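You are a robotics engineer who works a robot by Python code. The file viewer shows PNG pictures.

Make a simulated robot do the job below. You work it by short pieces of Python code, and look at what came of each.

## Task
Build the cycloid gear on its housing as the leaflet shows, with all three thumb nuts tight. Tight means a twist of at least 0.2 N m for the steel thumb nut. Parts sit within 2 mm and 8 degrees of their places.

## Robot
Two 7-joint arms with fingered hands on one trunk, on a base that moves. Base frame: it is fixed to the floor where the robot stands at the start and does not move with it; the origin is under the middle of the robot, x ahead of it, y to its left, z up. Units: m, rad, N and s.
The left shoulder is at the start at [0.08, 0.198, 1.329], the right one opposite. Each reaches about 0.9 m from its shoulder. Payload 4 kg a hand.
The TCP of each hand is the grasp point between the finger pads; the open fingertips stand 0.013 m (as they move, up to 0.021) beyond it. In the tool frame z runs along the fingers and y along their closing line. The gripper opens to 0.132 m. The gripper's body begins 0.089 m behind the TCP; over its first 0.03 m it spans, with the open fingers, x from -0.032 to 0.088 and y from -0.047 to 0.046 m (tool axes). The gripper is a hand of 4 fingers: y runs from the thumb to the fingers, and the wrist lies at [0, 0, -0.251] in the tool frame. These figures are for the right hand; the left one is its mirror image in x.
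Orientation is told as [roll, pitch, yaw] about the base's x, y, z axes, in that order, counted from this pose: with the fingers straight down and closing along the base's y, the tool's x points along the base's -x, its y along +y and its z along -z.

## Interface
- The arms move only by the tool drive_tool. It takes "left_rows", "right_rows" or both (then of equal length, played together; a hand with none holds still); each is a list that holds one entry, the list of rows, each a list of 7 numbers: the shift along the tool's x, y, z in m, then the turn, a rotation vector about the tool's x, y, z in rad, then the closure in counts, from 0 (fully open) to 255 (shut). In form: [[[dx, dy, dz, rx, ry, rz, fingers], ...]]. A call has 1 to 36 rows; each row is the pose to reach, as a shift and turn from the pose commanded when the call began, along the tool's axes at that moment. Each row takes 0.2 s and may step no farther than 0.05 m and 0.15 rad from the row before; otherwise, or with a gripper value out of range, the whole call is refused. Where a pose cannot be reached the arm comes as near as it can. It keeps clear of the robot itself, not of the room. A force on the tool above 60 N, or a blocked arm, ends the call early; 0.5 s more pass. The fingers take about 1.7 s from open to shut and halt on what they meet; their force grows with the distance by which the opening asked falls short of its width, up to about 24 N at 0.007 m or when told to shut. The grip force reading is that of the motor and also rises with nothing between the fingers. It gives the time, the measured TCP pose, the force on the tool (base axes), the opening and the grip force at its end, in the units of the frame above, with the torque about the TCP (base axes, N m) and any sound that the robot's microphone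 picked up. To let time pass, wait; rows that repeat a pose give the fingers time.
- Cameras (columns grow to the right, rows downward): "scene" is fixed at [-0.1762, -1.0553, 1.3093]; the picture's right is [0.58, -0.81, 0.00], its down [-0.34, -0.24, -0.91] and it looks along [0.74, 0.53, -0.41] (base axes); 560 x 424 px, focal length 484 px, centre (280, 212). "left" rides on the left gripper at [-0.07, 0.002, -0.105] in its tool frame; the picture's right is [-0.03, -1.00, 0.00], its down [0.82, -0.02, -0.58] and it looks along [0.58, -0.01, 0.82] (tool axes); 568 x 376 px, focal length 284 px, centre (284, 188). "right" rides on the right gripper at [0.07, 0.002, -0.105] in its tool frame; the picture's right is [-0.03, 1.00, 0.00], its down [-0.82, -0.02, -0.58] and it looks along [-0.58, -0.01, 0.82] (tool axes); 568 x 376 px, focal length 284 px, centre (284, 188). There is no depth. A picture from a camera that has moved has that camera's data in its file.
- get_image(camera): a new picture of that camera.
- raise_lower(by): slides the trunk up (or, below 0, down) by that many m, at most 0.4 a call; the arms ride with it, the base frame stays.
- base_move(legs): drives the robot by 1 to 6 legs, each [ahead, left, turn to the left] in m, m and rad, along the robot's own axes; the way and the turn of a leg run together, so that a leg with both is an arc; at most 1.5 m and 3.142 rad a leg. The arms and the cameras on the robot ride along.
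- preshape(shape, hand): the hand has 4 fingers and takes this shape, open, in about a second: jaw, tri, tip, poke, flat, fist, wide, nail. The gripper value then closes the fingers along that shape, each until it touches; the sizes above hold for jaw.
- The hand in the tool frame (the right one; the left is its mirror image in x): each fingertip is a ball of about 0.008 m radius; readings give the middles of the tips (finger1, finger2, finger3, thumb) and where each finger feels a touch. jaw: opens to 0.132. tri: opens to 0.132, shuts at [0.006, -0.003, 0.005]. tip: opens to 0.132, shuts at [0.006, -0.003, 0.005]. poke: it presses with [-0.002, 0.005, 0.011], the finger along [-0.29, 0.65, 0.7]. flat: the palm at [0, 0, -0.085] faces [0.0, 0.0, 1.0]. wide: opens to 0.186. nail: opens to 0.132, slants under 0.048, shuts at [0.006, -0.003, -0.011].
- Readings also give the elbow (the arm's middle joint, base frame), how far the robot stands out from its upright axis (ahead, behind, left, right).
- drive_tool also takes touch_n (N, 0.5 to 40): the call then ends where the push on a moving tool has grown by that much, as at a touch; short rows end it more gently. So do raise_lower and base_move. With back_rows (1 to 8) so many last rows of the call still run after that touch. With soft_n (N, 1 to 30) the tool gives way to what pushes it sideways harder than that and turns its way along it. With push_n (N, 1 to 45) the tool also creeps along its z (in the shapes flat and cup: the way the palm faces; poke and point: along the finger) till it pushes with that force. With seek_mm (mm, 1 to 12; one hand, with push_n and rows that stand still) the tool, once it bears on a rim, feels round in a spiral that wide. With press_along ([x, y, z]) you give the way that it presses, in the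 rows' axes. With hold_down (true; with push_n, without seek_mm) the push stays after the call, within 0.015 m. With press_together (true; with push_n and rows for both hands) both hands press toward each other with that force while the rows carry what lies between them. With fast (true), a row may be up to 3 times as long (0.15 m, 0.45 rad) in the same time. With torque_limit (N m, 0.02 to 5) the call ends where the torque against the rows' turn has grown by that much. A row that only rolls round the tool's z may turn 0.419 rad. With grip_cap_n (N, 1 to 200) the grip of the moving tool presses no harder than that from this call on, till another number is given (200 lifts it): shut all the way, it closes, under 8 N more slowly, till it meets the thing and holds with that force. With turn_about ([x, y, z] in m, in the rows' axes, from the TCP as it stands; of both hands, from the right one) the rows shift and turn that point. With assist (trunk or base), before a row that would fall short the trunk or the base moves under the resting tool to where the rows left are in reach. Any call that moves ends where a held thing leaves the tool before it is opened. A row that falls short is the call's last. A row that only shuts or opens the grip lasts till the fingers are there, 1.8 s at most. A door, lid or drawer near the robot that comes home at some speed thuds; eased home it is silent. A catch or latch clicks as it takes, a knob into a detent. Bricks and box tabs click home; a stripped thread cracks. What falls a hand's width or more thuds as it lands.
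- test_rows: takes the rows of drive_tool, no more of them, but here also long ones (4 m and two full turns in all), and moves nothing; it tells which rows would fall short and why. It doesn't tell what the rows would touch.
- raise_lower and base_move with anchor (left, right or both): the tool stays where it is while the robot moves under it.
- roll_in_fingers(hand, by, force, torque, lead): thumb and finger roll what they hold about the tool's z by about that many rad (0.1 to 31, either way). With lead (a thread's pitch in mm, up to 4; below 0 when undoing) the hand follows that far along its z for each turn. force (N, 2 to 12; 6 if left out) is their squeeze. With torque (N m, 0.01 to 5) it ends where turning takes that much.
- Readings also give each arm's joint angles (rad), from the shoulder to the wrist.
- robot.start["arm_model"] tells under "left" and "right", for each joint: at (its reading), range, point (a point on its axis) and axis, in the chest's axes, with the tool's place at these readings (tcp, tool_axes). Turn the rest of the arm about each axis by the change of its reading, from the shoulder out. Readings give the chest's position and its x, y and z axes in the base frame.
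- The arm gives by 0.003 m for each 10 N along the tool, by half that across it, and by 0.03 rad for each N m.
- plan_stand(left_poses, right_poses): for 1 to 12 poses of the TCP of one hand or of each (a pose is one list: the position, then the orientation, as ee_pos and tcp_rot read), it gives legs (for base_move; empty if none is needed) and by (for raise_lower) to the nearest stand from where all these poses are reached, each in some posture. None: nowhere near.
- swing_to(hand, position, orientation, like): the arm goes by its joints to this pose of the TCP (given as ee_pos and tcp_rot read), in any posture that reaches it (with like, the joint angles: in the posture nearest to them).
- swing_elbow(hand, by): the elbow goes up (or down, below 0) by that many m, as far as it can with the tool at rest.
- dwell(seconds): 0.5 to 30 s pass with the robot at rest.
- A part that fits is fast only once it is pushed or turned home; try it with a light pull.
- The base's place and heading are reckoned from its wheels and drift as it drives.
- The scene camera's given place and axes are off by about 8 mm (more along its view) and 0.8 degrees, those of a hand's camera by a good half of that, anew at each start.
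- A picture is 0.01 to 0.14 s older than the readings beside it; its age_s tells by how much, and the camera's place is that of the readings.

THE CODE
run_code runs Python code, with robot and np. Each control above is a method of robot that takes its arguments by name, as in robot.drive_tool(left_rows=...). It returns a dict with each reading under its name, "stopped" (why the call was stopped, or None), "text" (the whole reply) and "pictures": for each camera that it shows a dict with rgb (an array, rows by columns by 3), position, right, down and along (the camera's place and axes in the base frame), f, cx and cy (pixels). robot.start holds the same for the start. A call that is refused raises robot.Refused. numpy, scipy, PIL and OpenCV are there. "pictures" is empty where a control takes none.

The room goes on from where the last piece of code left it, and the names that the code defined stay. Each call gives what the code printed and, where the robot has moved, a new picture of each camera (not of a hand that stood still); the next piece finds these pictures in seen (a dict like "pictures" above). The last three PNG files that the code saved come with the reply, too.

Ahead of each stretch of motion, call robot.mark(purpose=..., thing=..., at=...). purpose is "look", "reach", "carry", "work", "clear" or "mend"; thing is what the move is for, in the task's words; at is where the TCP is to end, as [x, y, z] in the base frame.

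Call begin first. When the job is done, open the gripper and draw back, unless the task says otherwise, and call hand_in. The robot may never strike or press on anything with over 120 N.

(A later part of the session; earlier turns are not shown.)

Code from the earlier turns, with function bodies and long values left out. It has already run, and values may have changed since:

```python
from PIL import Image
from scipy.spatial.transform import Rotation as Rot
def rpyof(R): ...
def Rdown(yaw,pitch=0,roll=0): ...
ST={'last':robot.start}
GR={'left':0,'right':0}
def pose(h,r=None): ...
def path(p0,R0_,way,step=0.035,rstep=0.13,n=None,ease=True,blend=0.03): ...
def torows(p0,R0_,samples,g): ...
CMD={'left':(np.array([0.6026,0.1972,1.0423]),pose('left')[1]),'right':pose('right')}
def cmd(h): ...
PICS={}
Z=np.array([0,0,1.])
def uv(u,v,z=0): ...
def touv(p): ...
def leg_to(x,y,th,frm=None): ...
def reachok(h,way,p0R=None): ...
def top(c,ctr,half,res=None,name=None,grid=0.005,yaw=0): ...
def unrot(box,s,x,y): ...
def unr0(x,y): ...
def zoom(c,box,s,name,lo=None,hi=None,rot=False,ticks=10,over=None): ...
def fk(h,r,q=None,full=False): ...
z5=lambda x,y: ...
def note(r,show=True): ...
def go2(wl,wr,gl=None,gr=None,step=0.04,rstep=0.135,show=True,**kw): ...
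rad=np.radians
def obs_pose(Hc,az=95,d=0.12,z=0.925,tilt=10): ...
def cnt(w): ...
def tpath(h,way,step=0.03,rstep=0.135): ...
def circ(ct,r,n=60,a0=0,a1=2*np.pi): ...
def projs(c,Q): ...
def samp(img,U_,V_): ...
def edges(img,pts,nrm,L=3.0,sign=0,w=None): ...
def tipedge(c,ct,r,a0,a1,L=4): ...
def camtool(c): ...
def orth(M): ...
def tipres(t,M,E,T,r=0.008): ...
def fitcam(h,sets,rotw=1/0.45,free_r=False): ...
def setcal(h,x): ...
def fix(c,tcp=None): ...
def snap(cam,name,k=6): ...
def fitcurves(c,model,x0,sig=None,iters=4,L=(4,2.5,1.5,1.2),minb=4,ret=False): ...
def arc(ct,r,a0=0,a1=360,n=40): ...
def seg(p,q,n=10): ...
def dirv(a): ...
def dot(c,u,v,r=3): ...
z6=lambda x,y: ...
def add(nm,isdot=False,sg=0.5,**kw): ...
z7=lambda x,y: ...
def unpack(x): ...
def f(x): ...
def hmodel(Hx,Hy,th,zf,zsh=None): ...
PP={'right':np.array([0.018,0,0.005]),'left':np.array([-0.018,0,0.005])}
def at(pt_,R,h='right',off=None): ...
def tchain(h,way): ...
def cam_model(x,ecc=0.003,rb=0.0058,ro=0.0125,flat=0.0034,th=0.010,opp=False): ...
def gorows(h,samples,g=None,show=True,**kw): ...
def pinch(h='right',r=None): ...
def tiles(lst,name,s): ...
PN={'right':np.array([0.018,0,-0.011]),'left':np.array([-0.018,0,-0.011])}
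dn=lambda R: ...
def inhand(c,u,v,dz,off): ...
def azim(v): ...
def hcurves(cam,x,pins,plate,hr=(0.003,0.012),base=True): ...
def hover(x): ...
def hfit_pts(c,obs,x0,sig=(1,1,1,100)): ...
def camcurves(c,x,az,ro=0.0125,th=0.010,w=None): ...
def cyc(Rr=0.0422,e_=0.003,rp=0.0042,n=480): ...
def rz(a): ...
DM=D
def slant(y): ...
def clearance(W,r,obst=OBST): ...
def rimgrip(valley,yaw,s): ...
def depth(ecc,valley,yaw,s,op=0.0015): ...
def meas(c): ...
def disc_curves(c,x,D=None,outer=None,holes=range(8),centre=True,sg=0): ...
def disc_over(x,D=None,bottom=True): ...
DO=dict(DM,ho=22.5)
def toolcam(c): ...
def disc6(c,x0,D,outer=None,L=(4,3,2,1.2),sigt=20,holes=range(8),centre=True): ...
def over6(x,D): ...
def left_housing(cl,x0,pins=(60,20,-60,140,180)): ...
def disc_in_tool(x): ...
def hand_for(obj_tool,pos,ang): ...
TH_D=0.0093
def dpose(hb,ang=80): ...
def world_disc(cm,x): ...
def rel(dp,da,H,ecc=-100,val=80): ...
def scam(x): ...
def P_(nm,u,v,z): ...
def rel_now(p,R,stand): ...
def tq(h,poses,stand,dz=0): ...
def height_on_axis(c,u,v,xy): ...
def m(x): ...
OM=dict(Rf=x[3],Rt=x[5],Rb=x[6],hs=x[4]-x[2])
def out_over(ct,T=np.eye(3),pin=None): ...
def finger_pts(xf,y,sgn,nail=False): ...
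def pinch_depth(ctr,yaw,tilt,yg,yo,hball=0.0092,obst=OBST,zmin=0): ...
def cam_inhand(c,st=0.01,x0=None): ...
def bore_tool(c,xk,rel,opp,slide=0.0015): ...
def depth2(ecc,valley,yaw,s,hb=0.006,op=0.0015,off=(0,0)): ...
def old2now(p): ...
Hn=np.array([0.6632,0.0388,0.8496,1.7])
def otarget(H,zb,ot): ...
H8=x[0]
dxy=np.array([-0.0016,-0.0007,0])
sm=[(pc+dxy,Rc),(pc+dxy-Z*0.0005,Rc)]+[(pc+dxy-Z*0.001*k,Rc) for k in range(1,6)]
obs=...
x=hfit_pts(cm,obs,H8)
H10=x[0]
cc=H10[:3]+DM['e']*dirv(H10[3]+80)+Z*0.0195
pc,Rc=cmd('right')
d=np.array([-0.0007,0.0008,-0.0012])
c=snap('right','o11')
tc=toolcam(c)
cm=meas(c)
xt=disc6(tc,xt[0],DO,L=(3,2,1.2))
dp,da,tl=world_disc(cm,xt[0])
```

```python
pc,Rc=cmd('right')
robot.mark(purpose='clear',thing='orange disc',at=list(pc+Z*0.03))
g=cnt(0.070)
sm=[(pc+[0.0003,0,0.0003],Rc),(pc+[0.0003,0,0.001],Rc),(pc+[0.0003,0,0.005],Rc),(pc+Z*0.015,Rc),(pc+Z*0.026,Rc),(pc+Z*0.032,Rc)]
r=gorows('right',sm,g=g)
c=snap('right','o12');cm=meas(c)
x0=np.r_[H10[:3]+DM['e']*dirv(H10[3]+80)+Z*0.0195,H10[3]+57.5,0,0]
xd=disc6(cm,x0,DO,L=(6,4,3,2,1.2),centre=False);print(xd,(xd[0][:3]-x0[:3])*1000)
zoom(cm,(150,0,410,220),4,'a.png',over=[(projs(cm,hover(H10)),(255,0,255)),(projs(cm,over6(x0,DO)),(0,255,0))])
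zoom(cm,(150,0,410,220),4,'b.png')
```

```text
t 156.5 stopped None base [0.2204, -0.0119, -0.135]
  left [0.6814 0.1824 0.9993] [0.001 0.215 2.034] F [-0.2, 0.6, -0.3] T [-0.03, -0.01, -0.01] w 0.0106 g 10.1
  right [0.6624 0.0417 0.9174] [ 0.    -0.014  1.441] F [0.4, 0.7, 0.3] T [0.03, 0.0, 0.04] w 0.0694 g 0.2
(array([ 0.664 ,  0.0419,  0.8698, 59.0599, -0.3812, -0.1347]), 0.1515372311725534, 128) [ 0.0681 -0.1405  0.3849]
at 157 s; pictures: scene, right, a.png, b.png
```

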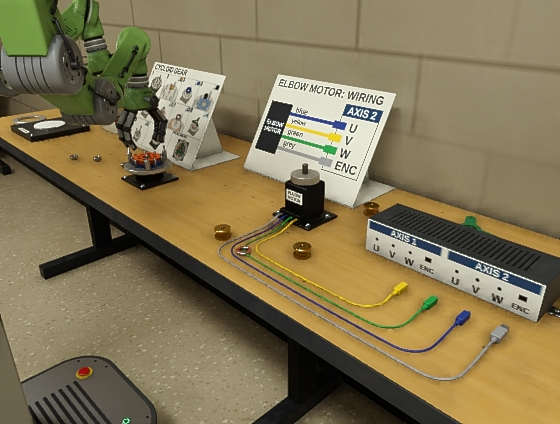

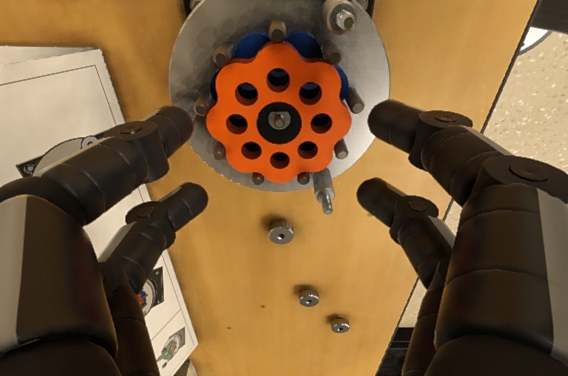

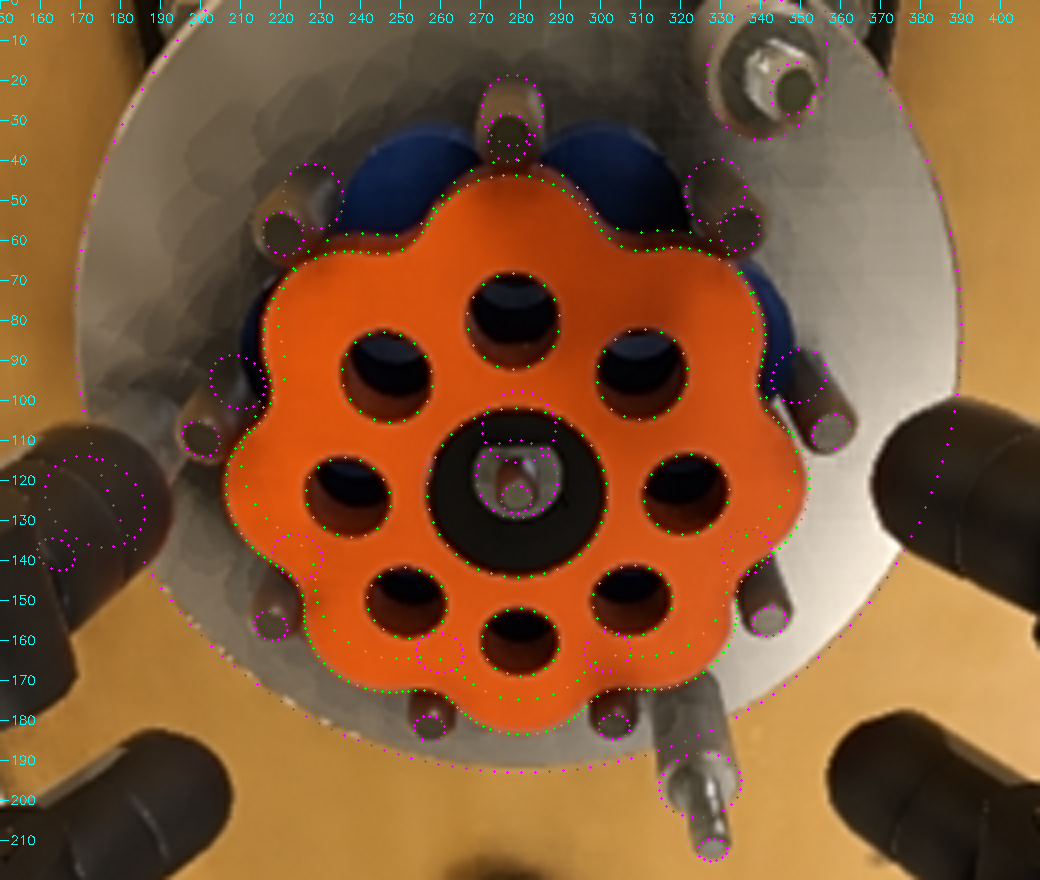

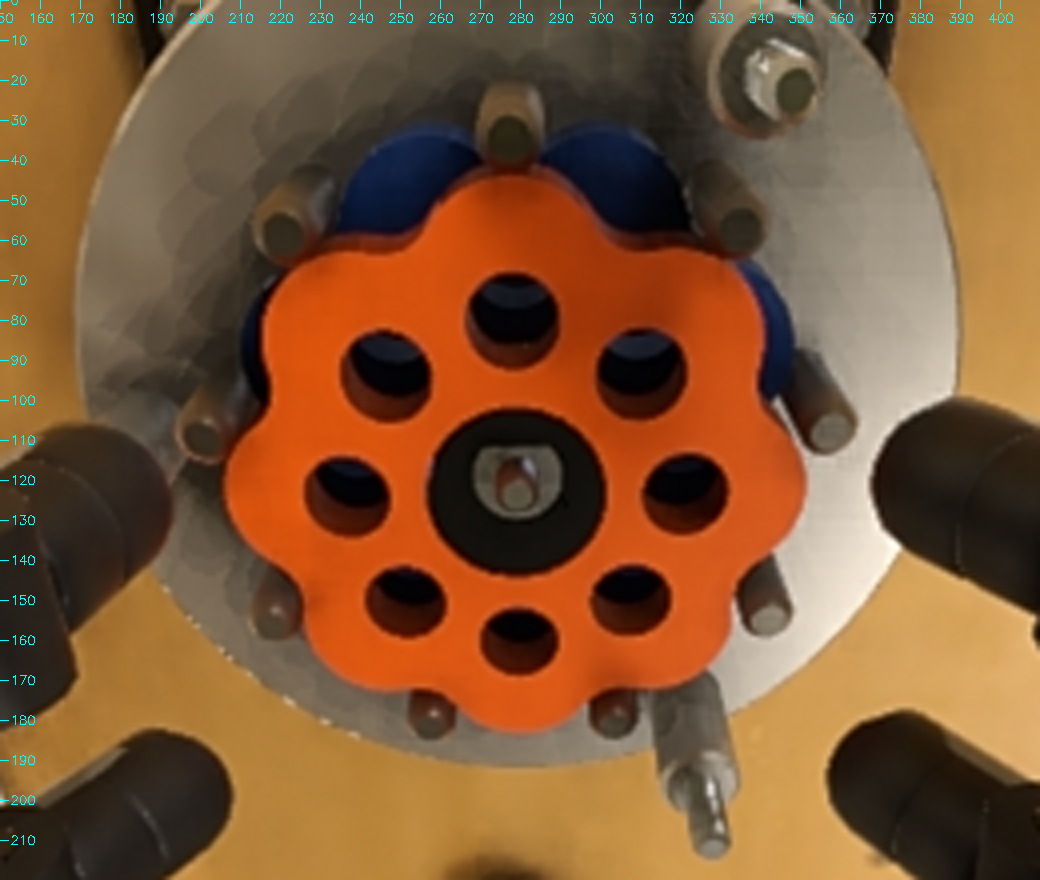

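```python
cl=snap('left','f0');clm=meas(cl)
p,R=clm['tcp'];print(p,np.degrees(rpyof(R)),cmd('left')[0],PP,PN)
pp=p+R@PP['left'];print(pp)
ct0=pp-Z*0.017
zoom(clm,(170,20,410,220),4.5,'a.png',over=[(projs(clm,out_over(ct0)),(0,255,0))])
zoom(PICS['o12'],(255,210,365,345),8,'b.png')
Image.fromarray(cl['rgb']).resize((1136,752)).save('c.png')
```

```text
[0.6814 0.1824 0.9993] [  0.0573  12.3186 116.5396] [0.6814 0.1824 0.9981] {'right': array([0.018, 0.   , 0.005]), 'left': array([-0.018,  0.   ,  0.005])} {'right': array([ 0.018,  0.   , -0.011]), 'left': array([-0.018,  0.   , -0.011])}
[0.674  0.1972 0.9906]
at 157 s; pictures: a.png, b.png, c.png
```

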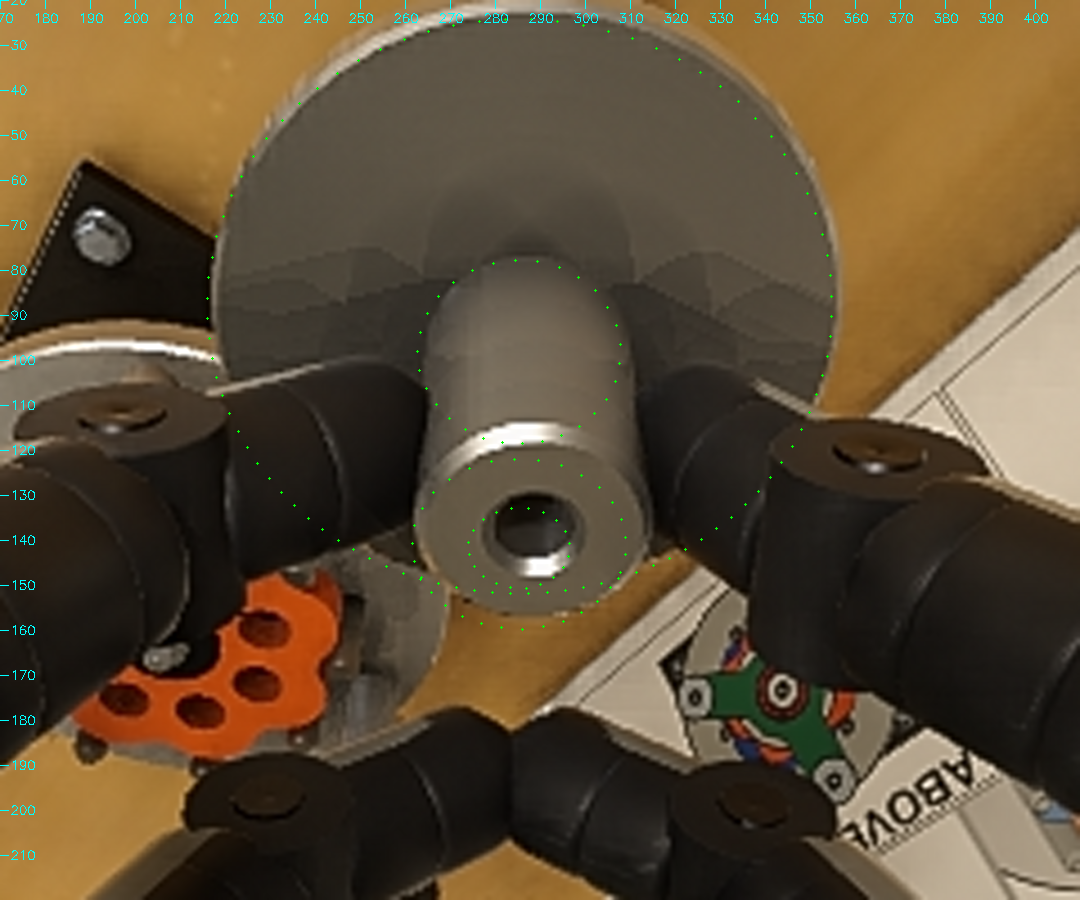

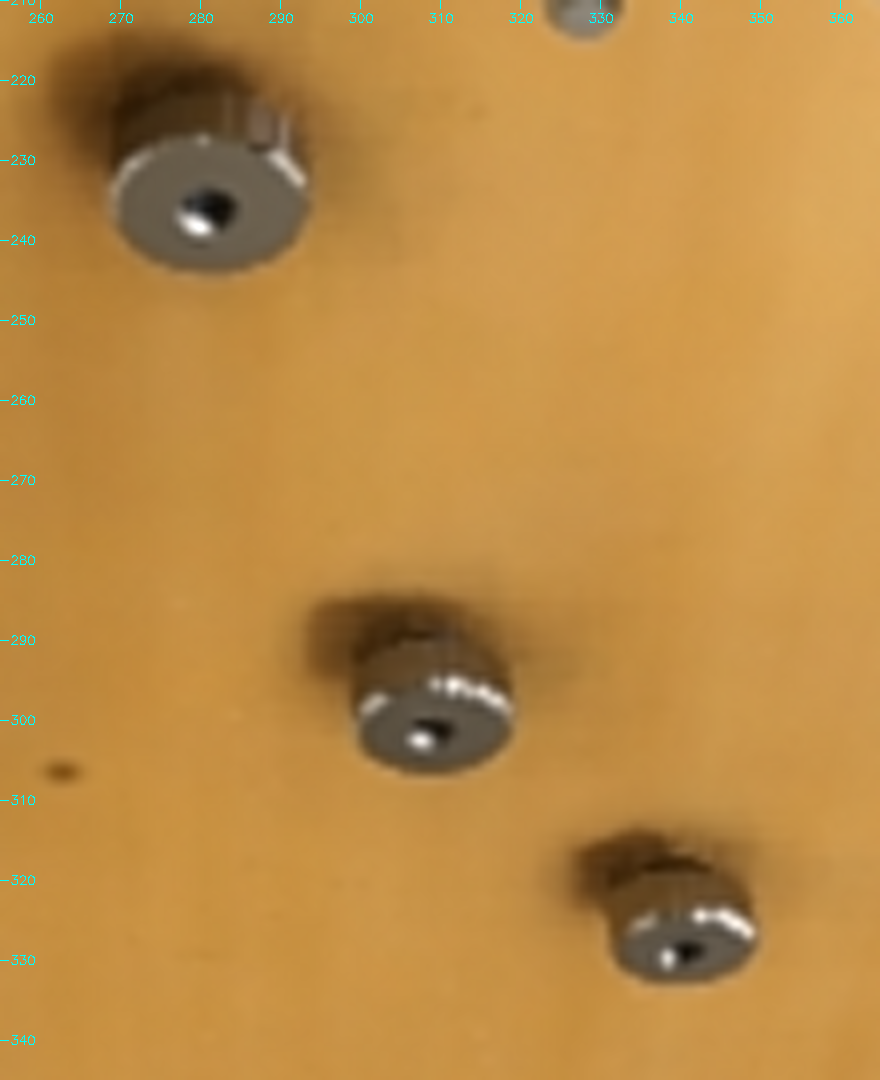

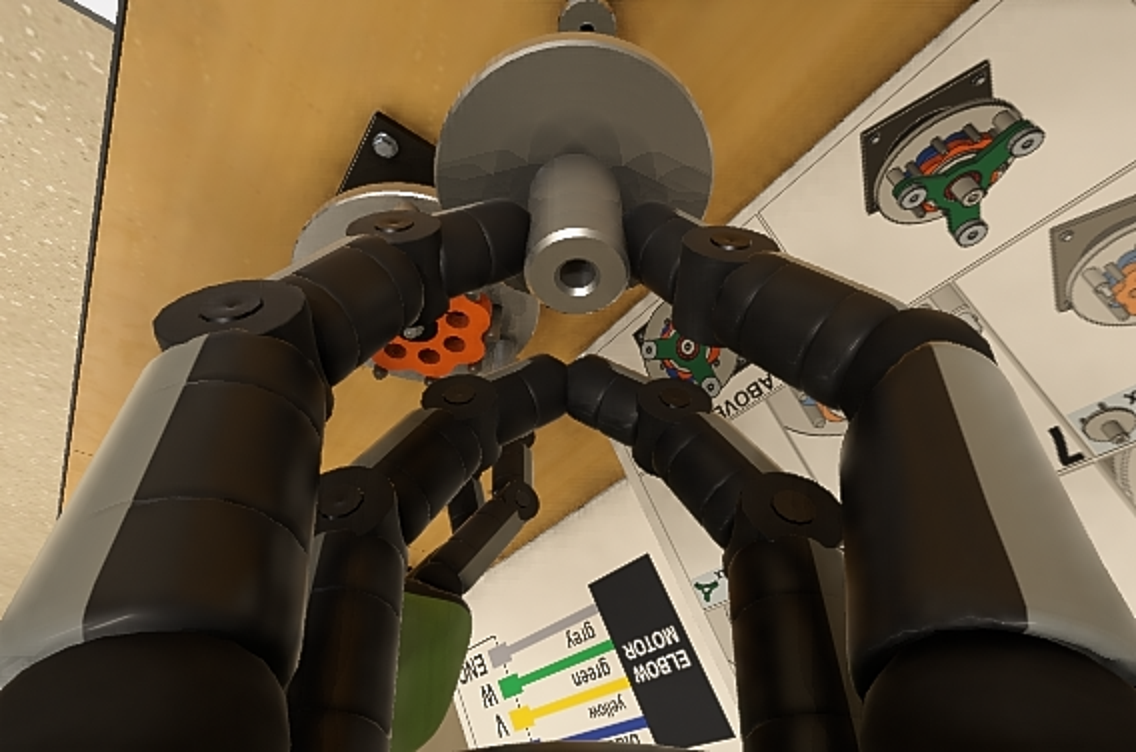

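```python
def Tm(a,b): return Rot.from_rotvec([rad(a),rad(b),0]).as_matrix()
def out_curves(c,x,az):
    T=Tm(x[3],x[4]);ct=np.array(x[:3]);out=[]
    for Q,Tn in (arc(np.zeros(3),OM['Rf'],az-95,az+95,60),arc(Z*OM['hs'],OM['Rt'],az-70,az+70,16),arc(Z*OM['hs'],OM['Rb'],0,360,20),arc(Z*(OM['hs']-0.0005),0.0095,az+120,az+240,16)):
        out.append((c,ct+Q@T.T,Tn@T.T,0))
    return out
def out_fit(c,x0=None):
    p,R=c['tcp'];az=azim(-R[:,0]);pp=p+R@PP['left']
    x0=np.r_[pp-Z*0.017,0,0] if x0 is None else x0
    return fitcurves(c,lambda x:out_curves(c,x,az),x0,[1,1,1,20,20],L=(4,3,2,1.2,1.2),iters=5,minb=2)
xf=out_fit(clm);print(xf,(xf[0][:3]-pp)*1000)
zoom(clm,(170,0,410,180),4.5,'a.png',over=[(projs(clm,out_over(xf[0][:3],Tm(*xf[0][3:5]))),(0,255,0))])
```

```text
(array([ 0.6746,  0.1976,  0.9727, -1.7693,  0.4103]), 0.21933335931782233, 112) [  0.6136   0.3967 -17.8627]
at 157 s; pictures: a.png
```

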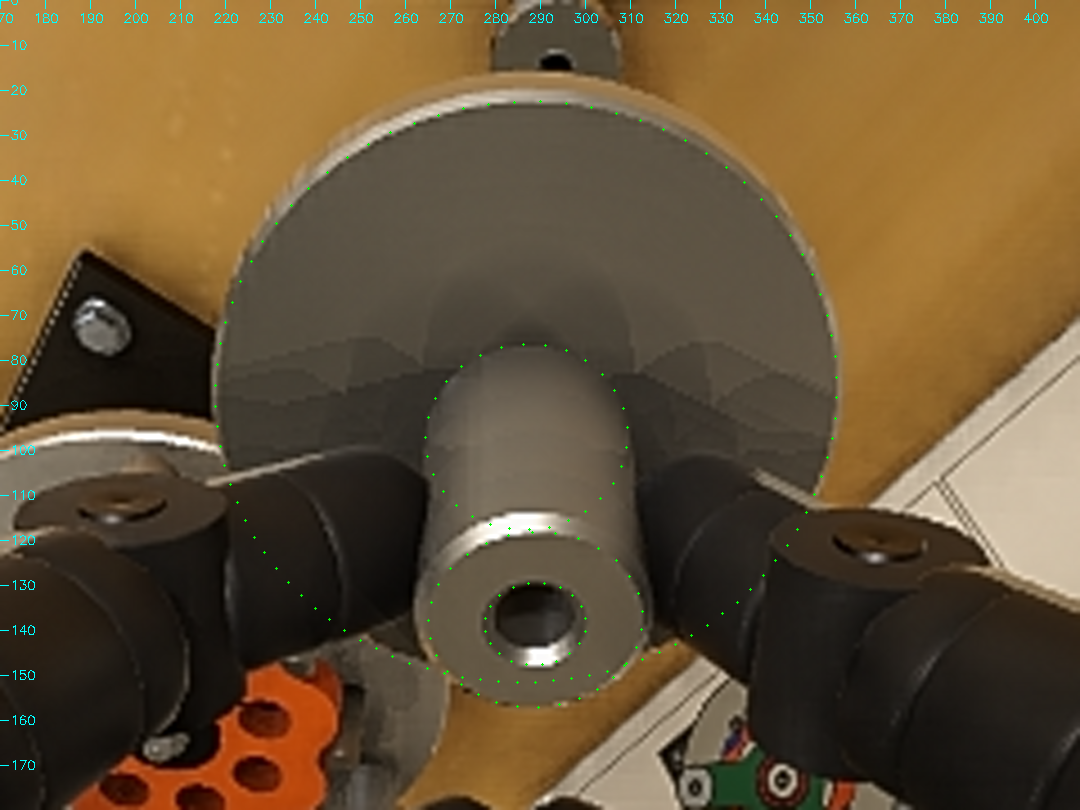

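```python
p,R=clm['tcp']
Tf=Tm(*(xf[0][3:5]*0.6))
fo=(R.T@(xf[0][:3]-p), R.T@Tf@rz(np.degrees(rpyof(R)[2])-26.7))
HLn=np.array([0.6628,0.0385,0.849])
pl,Rl=hand_for(fo,HLn+0.001*dirv(81.7)+Z*(0.020+0.013+0.0245),81.7);print(pl,np.degrees(rpyof(Rl)))
pr=np.r_[(Hn[:3]+0.085*dirv(-98.3))[:2],0.90];Rr=Rdown(rad(81.7),rad(-22))
wr=[(np.r_[(Hn[:3]+0.055*dirv(-98.3))[:2],0.92],Rdown(rad(82),rad(-12))),(pr,Rr)]
wl=[(np.array([0.674,0.11,0.985]),Rl),(np.r_[pl[:2],0.962],Rl),(pl,Rl)]
smr=path(*cmd('right'),wr,0.028,0.1);sml=path(*cmd('left'),wl,0.028,0.1)
sml=[cmd('left')]*2+sml;N=len(sml);smr=smr+[smr[-1]]*(N-len(smr))
for a,b in zip(sml,smr): print(np.round(a[0],3),np.round(b[0],3))
gr=cnt(0.10)
rows=dict(left_rows=[torows(*cmd('left'),sml,GR['left'])],right_rows=[torows(*cmd('right'),smr,gr)])
print(robot.test_rows(**rows)['text'])
print(tchain('left',[(pl,Rl),(pl-Z*0.035,Rl)]))
```

```text
[0.6673 0.023  0.9328] [ -0.6514  11.478  108.2539]
[0.681 0.182 0.998] [0.662 0.027 0.919]
[0.681 0.182 0.998] [0.658 0.001 0.919]
[0.68  0.168 0.995] [ 0.655 -0.021  0.915]
[0.677 0.14  0.991] [ 0.652 -0.038  0.905]
[0.674 0.114 0.985] [ 0.651 -0.045  0.9  ]
[0.672 0.087 0.979] [ 0.651 -0.045  0.9  ]
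[0.67  0.06  0.972] [ 0.651 -0.045  0.9  ]
[0.668 0.036 0.963] [ 0.651 -0.045  0.9  ]
[0.667 0.023 0.945] [ 0.651 -0.045  0.9  ]
[0.667 0.023 0.933] [ 0.651 -0.045  0.9  ]
every row is in reach
left fingertips at the last pose, as now bent (base frame): [[0.648, 0.034, 0.925], [0.668, 0.004, 0.933], [0.677, 0.007, 0.933], [0.677, 0.044, 0.925]]
right fingertips at the last pose, as now bent (base frame): [[0.605, -0.054, 0.888], [0.61, -0.021, 0.902], [0.695, -0.033, 0.902], [0.69, -0.066, 0.888]]
left hand would fall short: row 1, 2 (row 1: the arm would meet the other arm; short by 0.064 m and 0.052 rad; no clear posture reaches the last pose from here; it does with the base 0.1 m ahead and 0.0 to the left; it does with the tool turned by [-0.122, -0.227, 0.035] rad about the base axes; with assist the robot looks for a place from which the rows are in reach)
at 157 s; pictures: scene
```

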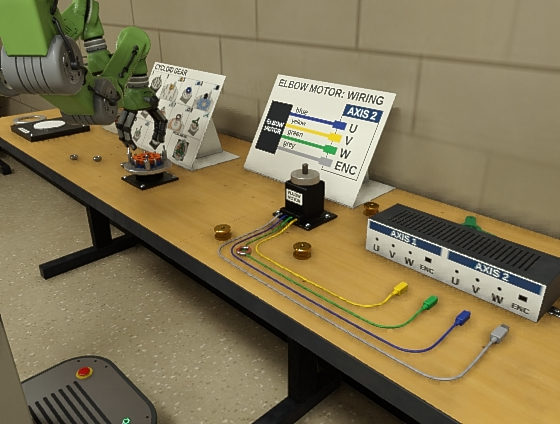

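```python
t=robot.test_rows(left_rows=[torows(*cmd('left'),sml+[(pl-Z*0.036,Rl)],255)],right_rows=[torows(*cmd('right'),smr+[smr[-1]],gr)])['text'].split('\n')[0];print(t)
def gorows2(sl,sr,gl,gr,**kw):
    rows=dict(left_rows=[torows(*cmd('left'),sl,gl)],right_rows=[torows(*cmd('right'),sr,gr)])
    r=note(robot.drive_tool(**rows,**kw))
    for h,s,g in (('left',sl,gl),('right',sr,gr)):
        GR[h]=g[-1] if hasattr(g,'__len__') else g;pm,Rm=pose(h)
        CMD[h]=s[-1] if r['stopped'] is None and np.linalg.norm(pm-s[-1][0])<0.005 else (pm,Rm)
    return r
if 'every row' in t:
    robot.mark(purpose='carry',thing='output flange',at=list(pl))
    r=gorows2(sml,smr,GR['left'],gr)
    c=snap('right','f1r');cm=meas(c);cl=snap('left','f1l');clm=meas(cl)
    zoom(cm,(190,140,380,310),6,'a.png',over=[(projs(cm,hover(H10)),(255,0,255))])
    zoom(cm,(190,140,380,310),6,'b.png')
```

```text
every row is in reach
t 159.5 stopped None base [0.2204, -0.0119, -0.135]
  left [0.6695 0.0219 0.9338] [-0.01   0.201  1.894] F [-0.2, -0.5, -1.3] T [0.02, -0.02, -0.01] w 0.0106 g 9.4
  right [ 0.6504 -0.0456  0.8998] [ 0.004 -0.388  1.431] F [-0.6, 0.1, -0.4] T [0.02, 0.0, 0.03] w 0.0991 g 0.1
at 160 s; pictures: scene, right, left, a.png, b.png
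```

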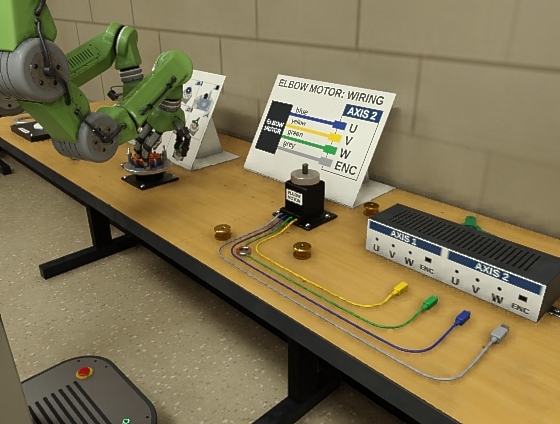

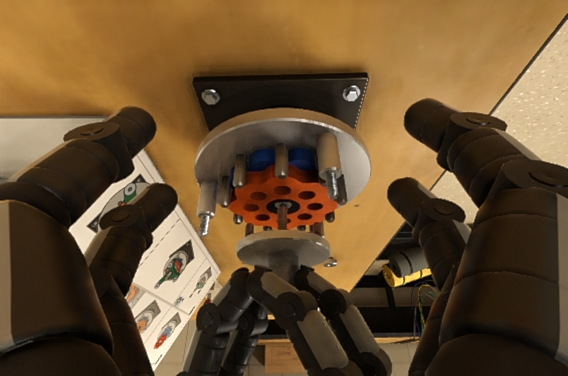

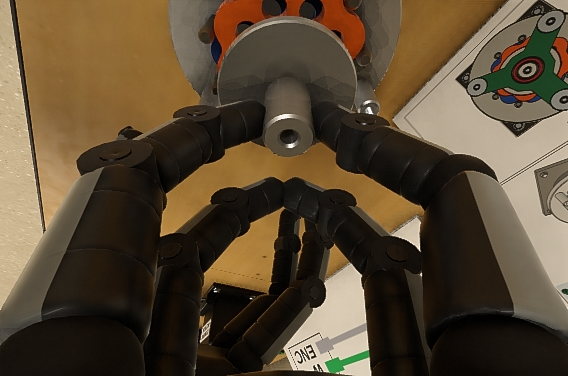

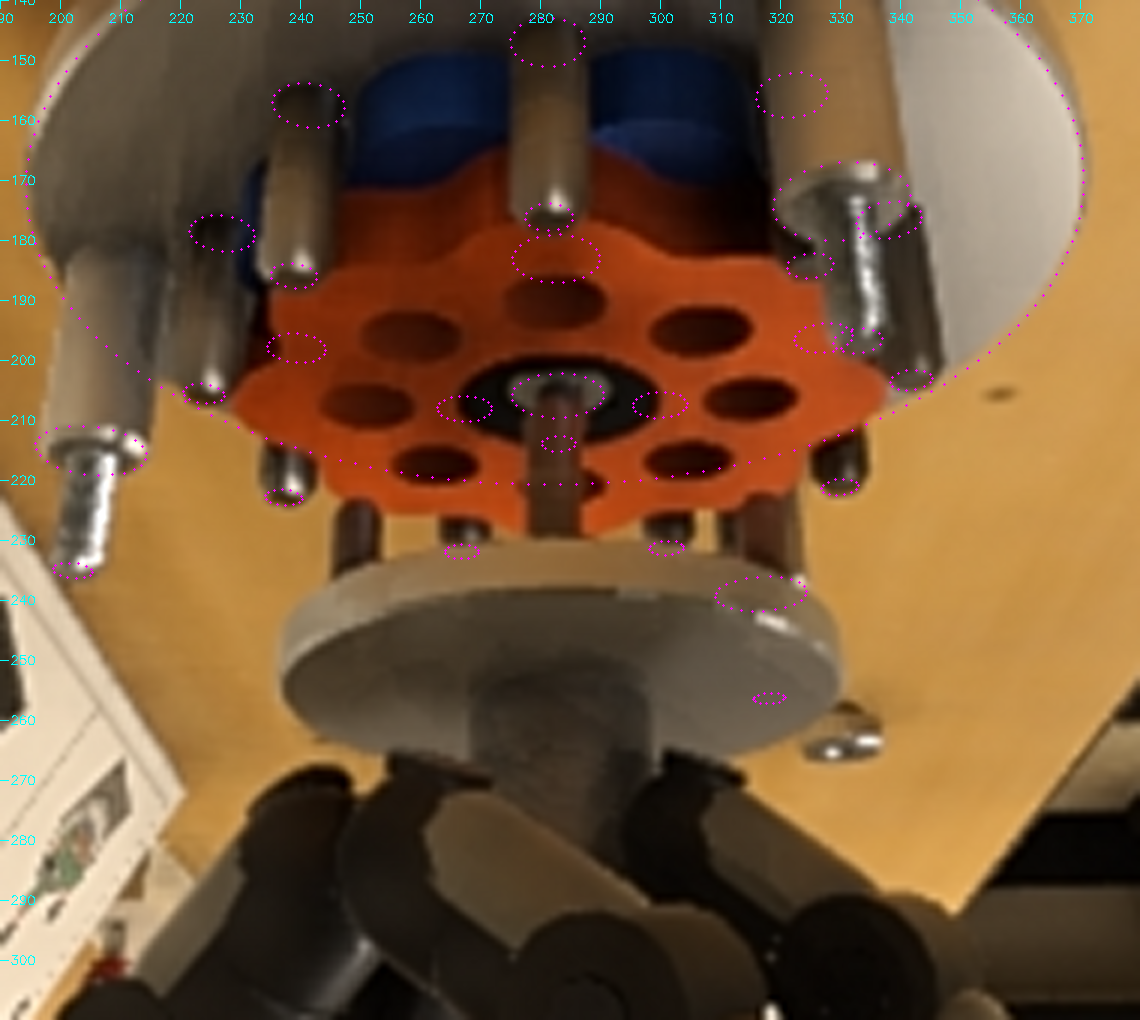

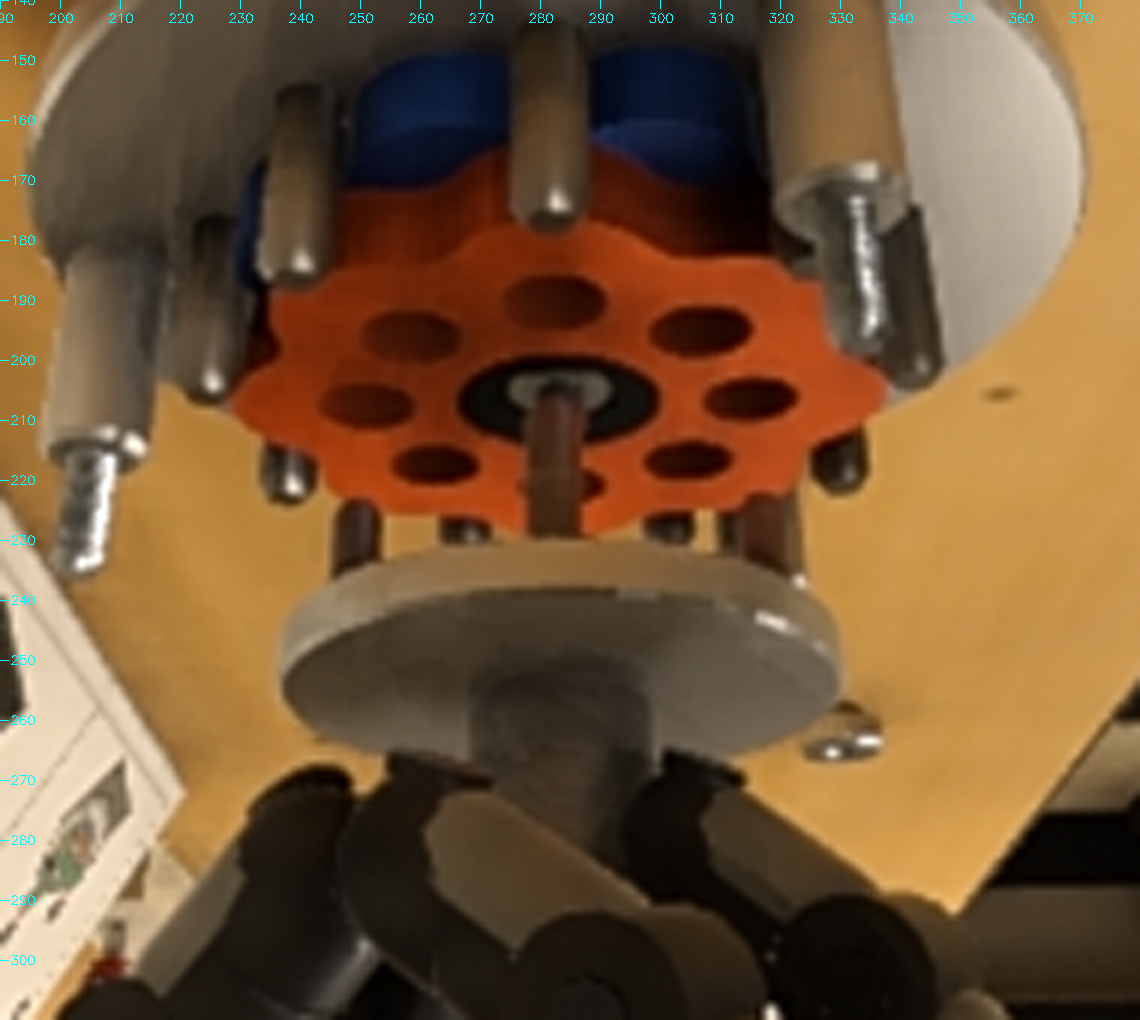

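```python
def odisc(H): return np.r_[H[:3]+DM['e']*dirv(H[3]+80)+Z*0.0198,H[3]+57.5,0,0]
def reg(c,H0,pins,plate,holes,L=(4,3,2,1.2,1.2),sig=(1,1,1,0.5)):
    def m(x):
        d=odisc(x)
        return hcurves(c,x,pins,plate,hr=(0.008,0.018),base=False)+disc_curves(c,d[:4],DO,holes=holes,centre=False)
    return fitcurves(c,m,H0,sig,L=L,iters=len(L),minb=3)
xr=reg(cm,H10,[-60,-100],[(-40,-15),(180,215)],[1,2,3,4,5,6,7]);print(xr)
zoom(clm,(160,0,410,170),4.5,'a.png',over=[(projs(clm,hover(np.r_[HLn,1.7])),(255,0,255)),(projs(clm,over6(odisc(np.r_[HLn,1.7]),DO)),(0,255,0))])
zoom(cm,(230,190,340,275),10,'b.png',lo=10,hi=170)
```

```text
(array([0.6635, 0.0398, 0.8496, 1.7747]), 0.13012885566845792, 160)
at 160 s; pictures: a.png, b.png
```

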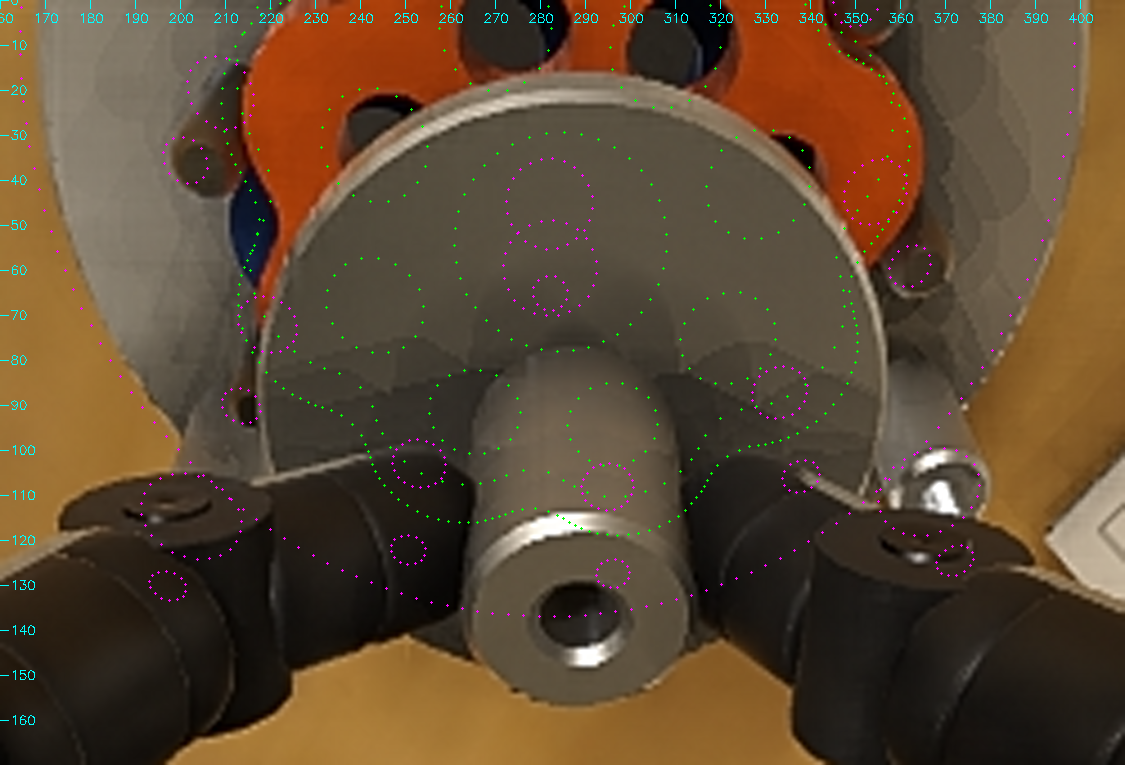

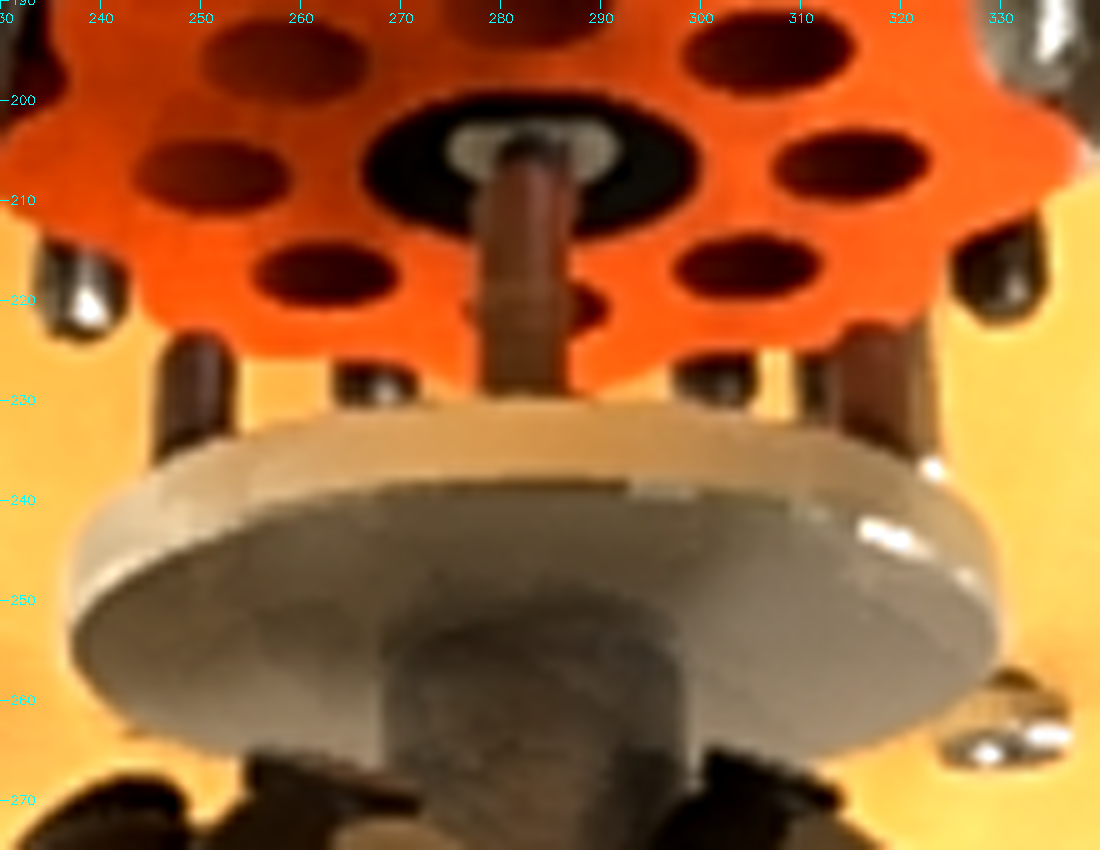

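```python
def shifted(c,d):
    c2=dict(c);c2['position']=np.array(c['position'])+d;return c2
def regl(c,H0,keep,L=(5,4,3,2,1.2,1.2)):
    def full(x):
        d=odisc(x)
        return hcurves(c,x,[],[(130,215),(-20,70)],base=False)+disc_curves(c,d[:4],DO,holes=range(8),centre=False,outer=np.arange(240))
    ks=[keep(projs(c,m[1])) for m in full(H0)]
    return fitcurves(c,lambda x:[(m[0],m[1][k],m[2][k],m[3]) for m,k in zip(full(x),ks) if k.sum()>1],H0,[1,1,1,0.3],L=L,iters=len(L),minb=3)
keepl=lambda a:(np.hypot(a[:,0]-287,(a[:,1]-87))>75)&(a[:,1]<88)&(a[:,1]>3)
xl=regl(clm,np.r_[HLn+[0.001,0,0],1.77],keepl);print(xl)
zoom(clm,(160,0,410,170),4.5,'a.png',over=[(projs(clm,hover(xl[0])),(255,0,255)),(projs(clm,over6(odisc(xl[0]),DO)),(0,255,0))])
dLR=xr[0][:3]-xl[0][:3];cl2=shifted(clm,dLR);print(dLR*1000)
xfl=out_fit(clm);print(xfl,(xfl[0][:3]-xl[0][:3])*1000)
def both(x,pins=True):
    T=Tm(x[3],x[4]);ct=np.array(x[:3]);out=out_curves(cl2,x,108)
    for Q,Tn in (arc(np.zeros(3),OM['Rf'],-98+60,-98+125,20),arc(np.zeros(3),OM['Rf'],-98-125,-98-20,30),arc(-Z*x[6],x[7],-98-70,-98+70,40)):
        out.append((cm,ct+Q@T.T,Tn@T.T,0))
    q=0.0236*dirv(x[5]+180)
    for s in (1,-1):
        Q,Tn=seg(q+s*x[8]*dirv(-8)-Z*0.011,q+s*x[8]*dirv(-8)-Z*0.021,10);out.append((cm,ct+Q@T.T,Tn@T.T,0))
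    return out
x0=np.r_[xfl[0][:3]+dLR,xfl[0][3:5],81.7,0.005,0.031,0.003]
xb=fitcurves(cm,both,x0,[1,1,1,20,20,10,0.01,0.01,0.001],L=(3,2.5,2,1.2,1.2),iters=5,minb=2);print(xb,(xb[0][:3]-xr[0][:3])*1000)
def flo(x,l=0.0245):
    T=Tm(x[3],x[4]);L=[circ([0,0,0],OM['Rf'],90),circ([0,0,-x[6]],x[7],90)]+[circ(0.0236*dirv(x[5]+90*k)-Z*l,0.002,12) for k in range(4)]+[circ(0.0236*dirv(x[5]+90*k)-Z*(l-0.003),x[8],16) for k in range(4)]
    return np.array(x[:3])+np.vstack(L)@T.T
zoom(cm,(230,190,340,275),10,'b.png',lo=10,hi=170,over=[(projs(cm,flo(xb[0])),(0,255,0))])
```

```text
(array([0.665 , 0.0383, 0.8483, 1.6986]), 0.22895326098332372, 105)
[-1.5604  1.4441  1.3064]
(array([ 0.6652,  0.0382,  0.9072, -0.6855,  0.3558]), 0.18232621876750732, 112) [ 0.1416 -0.0691 58.8928]
(array([ 0.6636,  0.0396,  0.908 , -0.2762,  0.4589, 81.7751,  0.0061,  0.0305,  0.003 ]), 0.22292781735770648, 222) [ 0.1533 -0.1363 58.4562]
at 160 s; pictures: a.png, b.png
```

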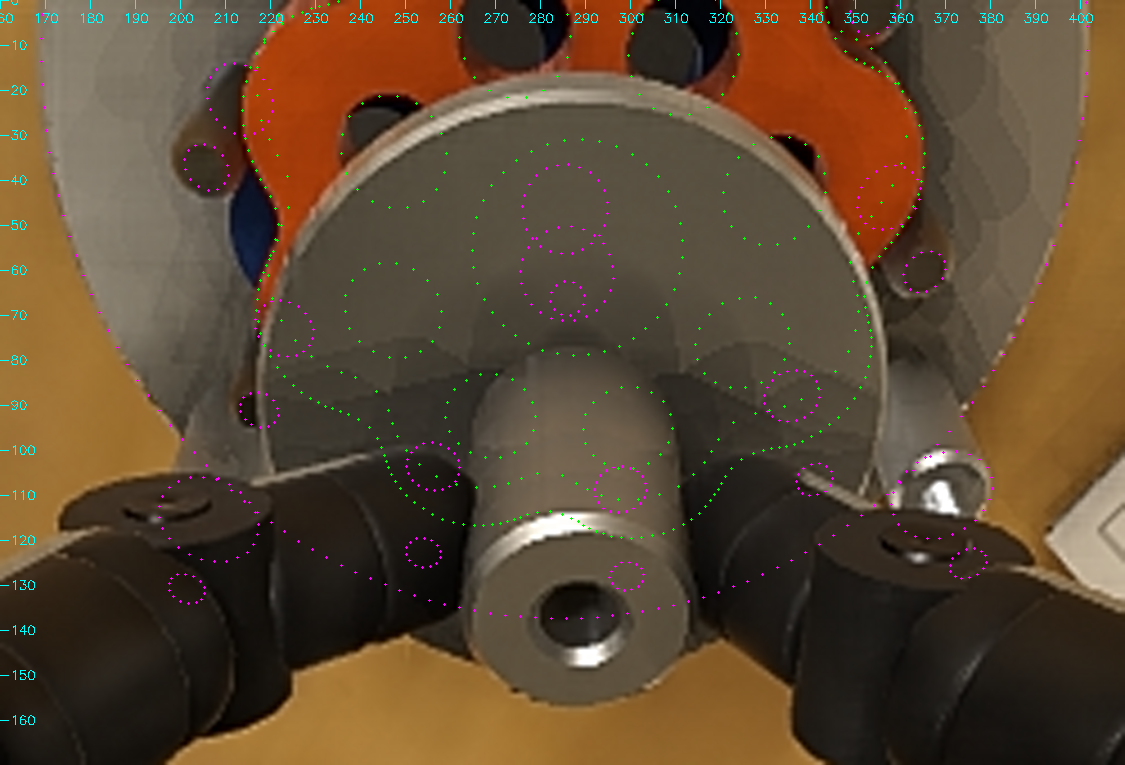

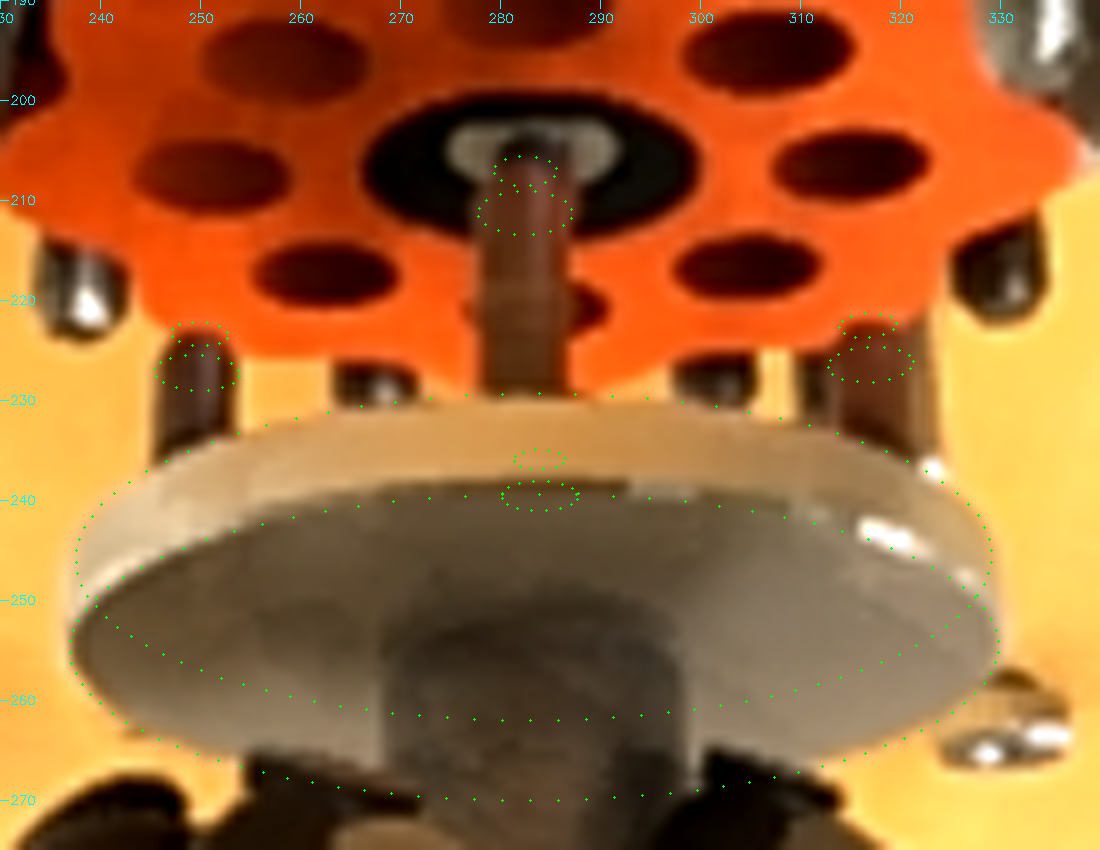

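```python
pc,Rc=cmd('left');R2=Tm(0.2,-0.3)@Rc
piv=xfl[0][:3]+(pc-pose('left')[0])
def lp(d): return (piv+np.array(d)+Tm(0.2,-0.3)@(pc-piv),R2)
o=0.0011*dirv(81.7)
sm=[lp(o-Z*z) for z in (0.004,0.009,0.012,0.014,0.016,0.018,0.020,0.021)]
r=gorows('left',sm,touch_n=3)
def fstate(xb0,name):
    global cm,clm,cl2,xl,xr,xfl,xb,dLR
    c=snap('right',name+'r');cm=meas(c);cl=snap('left',name+'l');clm=meas(cl)
    xl=regl(clm,xl[0],keepl);xfl=out_fit(clm)
    print('left: housing',xl,'flange-housing',(xfl[0][:3]-xl[0][:3])*1000,xfl[0][3:])
    dLR=xr[0][:3]-xl[0][:3];cl2=shifted(clm,dLR)
    x0=np.r_[xfl[0][:3]+dLR,xfl[0][3:5],xb0[5:]]
    def m(x): return both(x)[:7]
    xb=fitcurves(cm,m,x0,[1,1,1,20,20,0.01,0.0001,0.0001,0.0001],L=(3,2.5,2,1.2,1.2),iters=5,minb=2);print(xb,(xb[0][:3]-xr[0][:3])*1000)
    zoom(clm,(160,0,410,170),4.5,'a.png',over=[(projs(clm,hover(xl[0])),(255,0,255)),(projs(clm,over6(odisc(xl[0]),DO)),(0,255,0))])
    zoom(cm,(230,165,340,255),10,'b.png',lo=10,hi=170,over=[(projs(cm,flo(xb[0])),(0,255,0))])
fstate(xb[0],'f2')
```

```text
t 161.4 stopped None base [0.2204, -0.0119, -0.135]
  left [0.6671 0.0229 0.912 ] [-0.017  0.197  1.892] F [-0.1, -0.5, -0.8] T [-0.02, 0.01, 0.03] w 0.0106 g 9.9
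  right [ 0.6504 -0.0456  0.8998] [ 0.004 -0.388  1.431] F [-0.9, 0.9, 1.0] T [0.02, -0.02, 0.02] w 0.0991 g 0.0
left: housing (array([0.6641, 0.0375, 0.8488, 1.7278]), 0.25729609333751424, 106) flange-housing [-1.3019  2.2919 38.4828] [-1.5604 -0.4513]
(array([ 0.6622,  0.0419,  0.8875, -1.1791, -0.5406, 81.7751,  0.0031,  0.0305,  0.003 ]), 0.42121164639154995, 192) [-1.2312  2.1847 37.914 ]
at 161 s; pictures: scene, left, a.png, b.png
```

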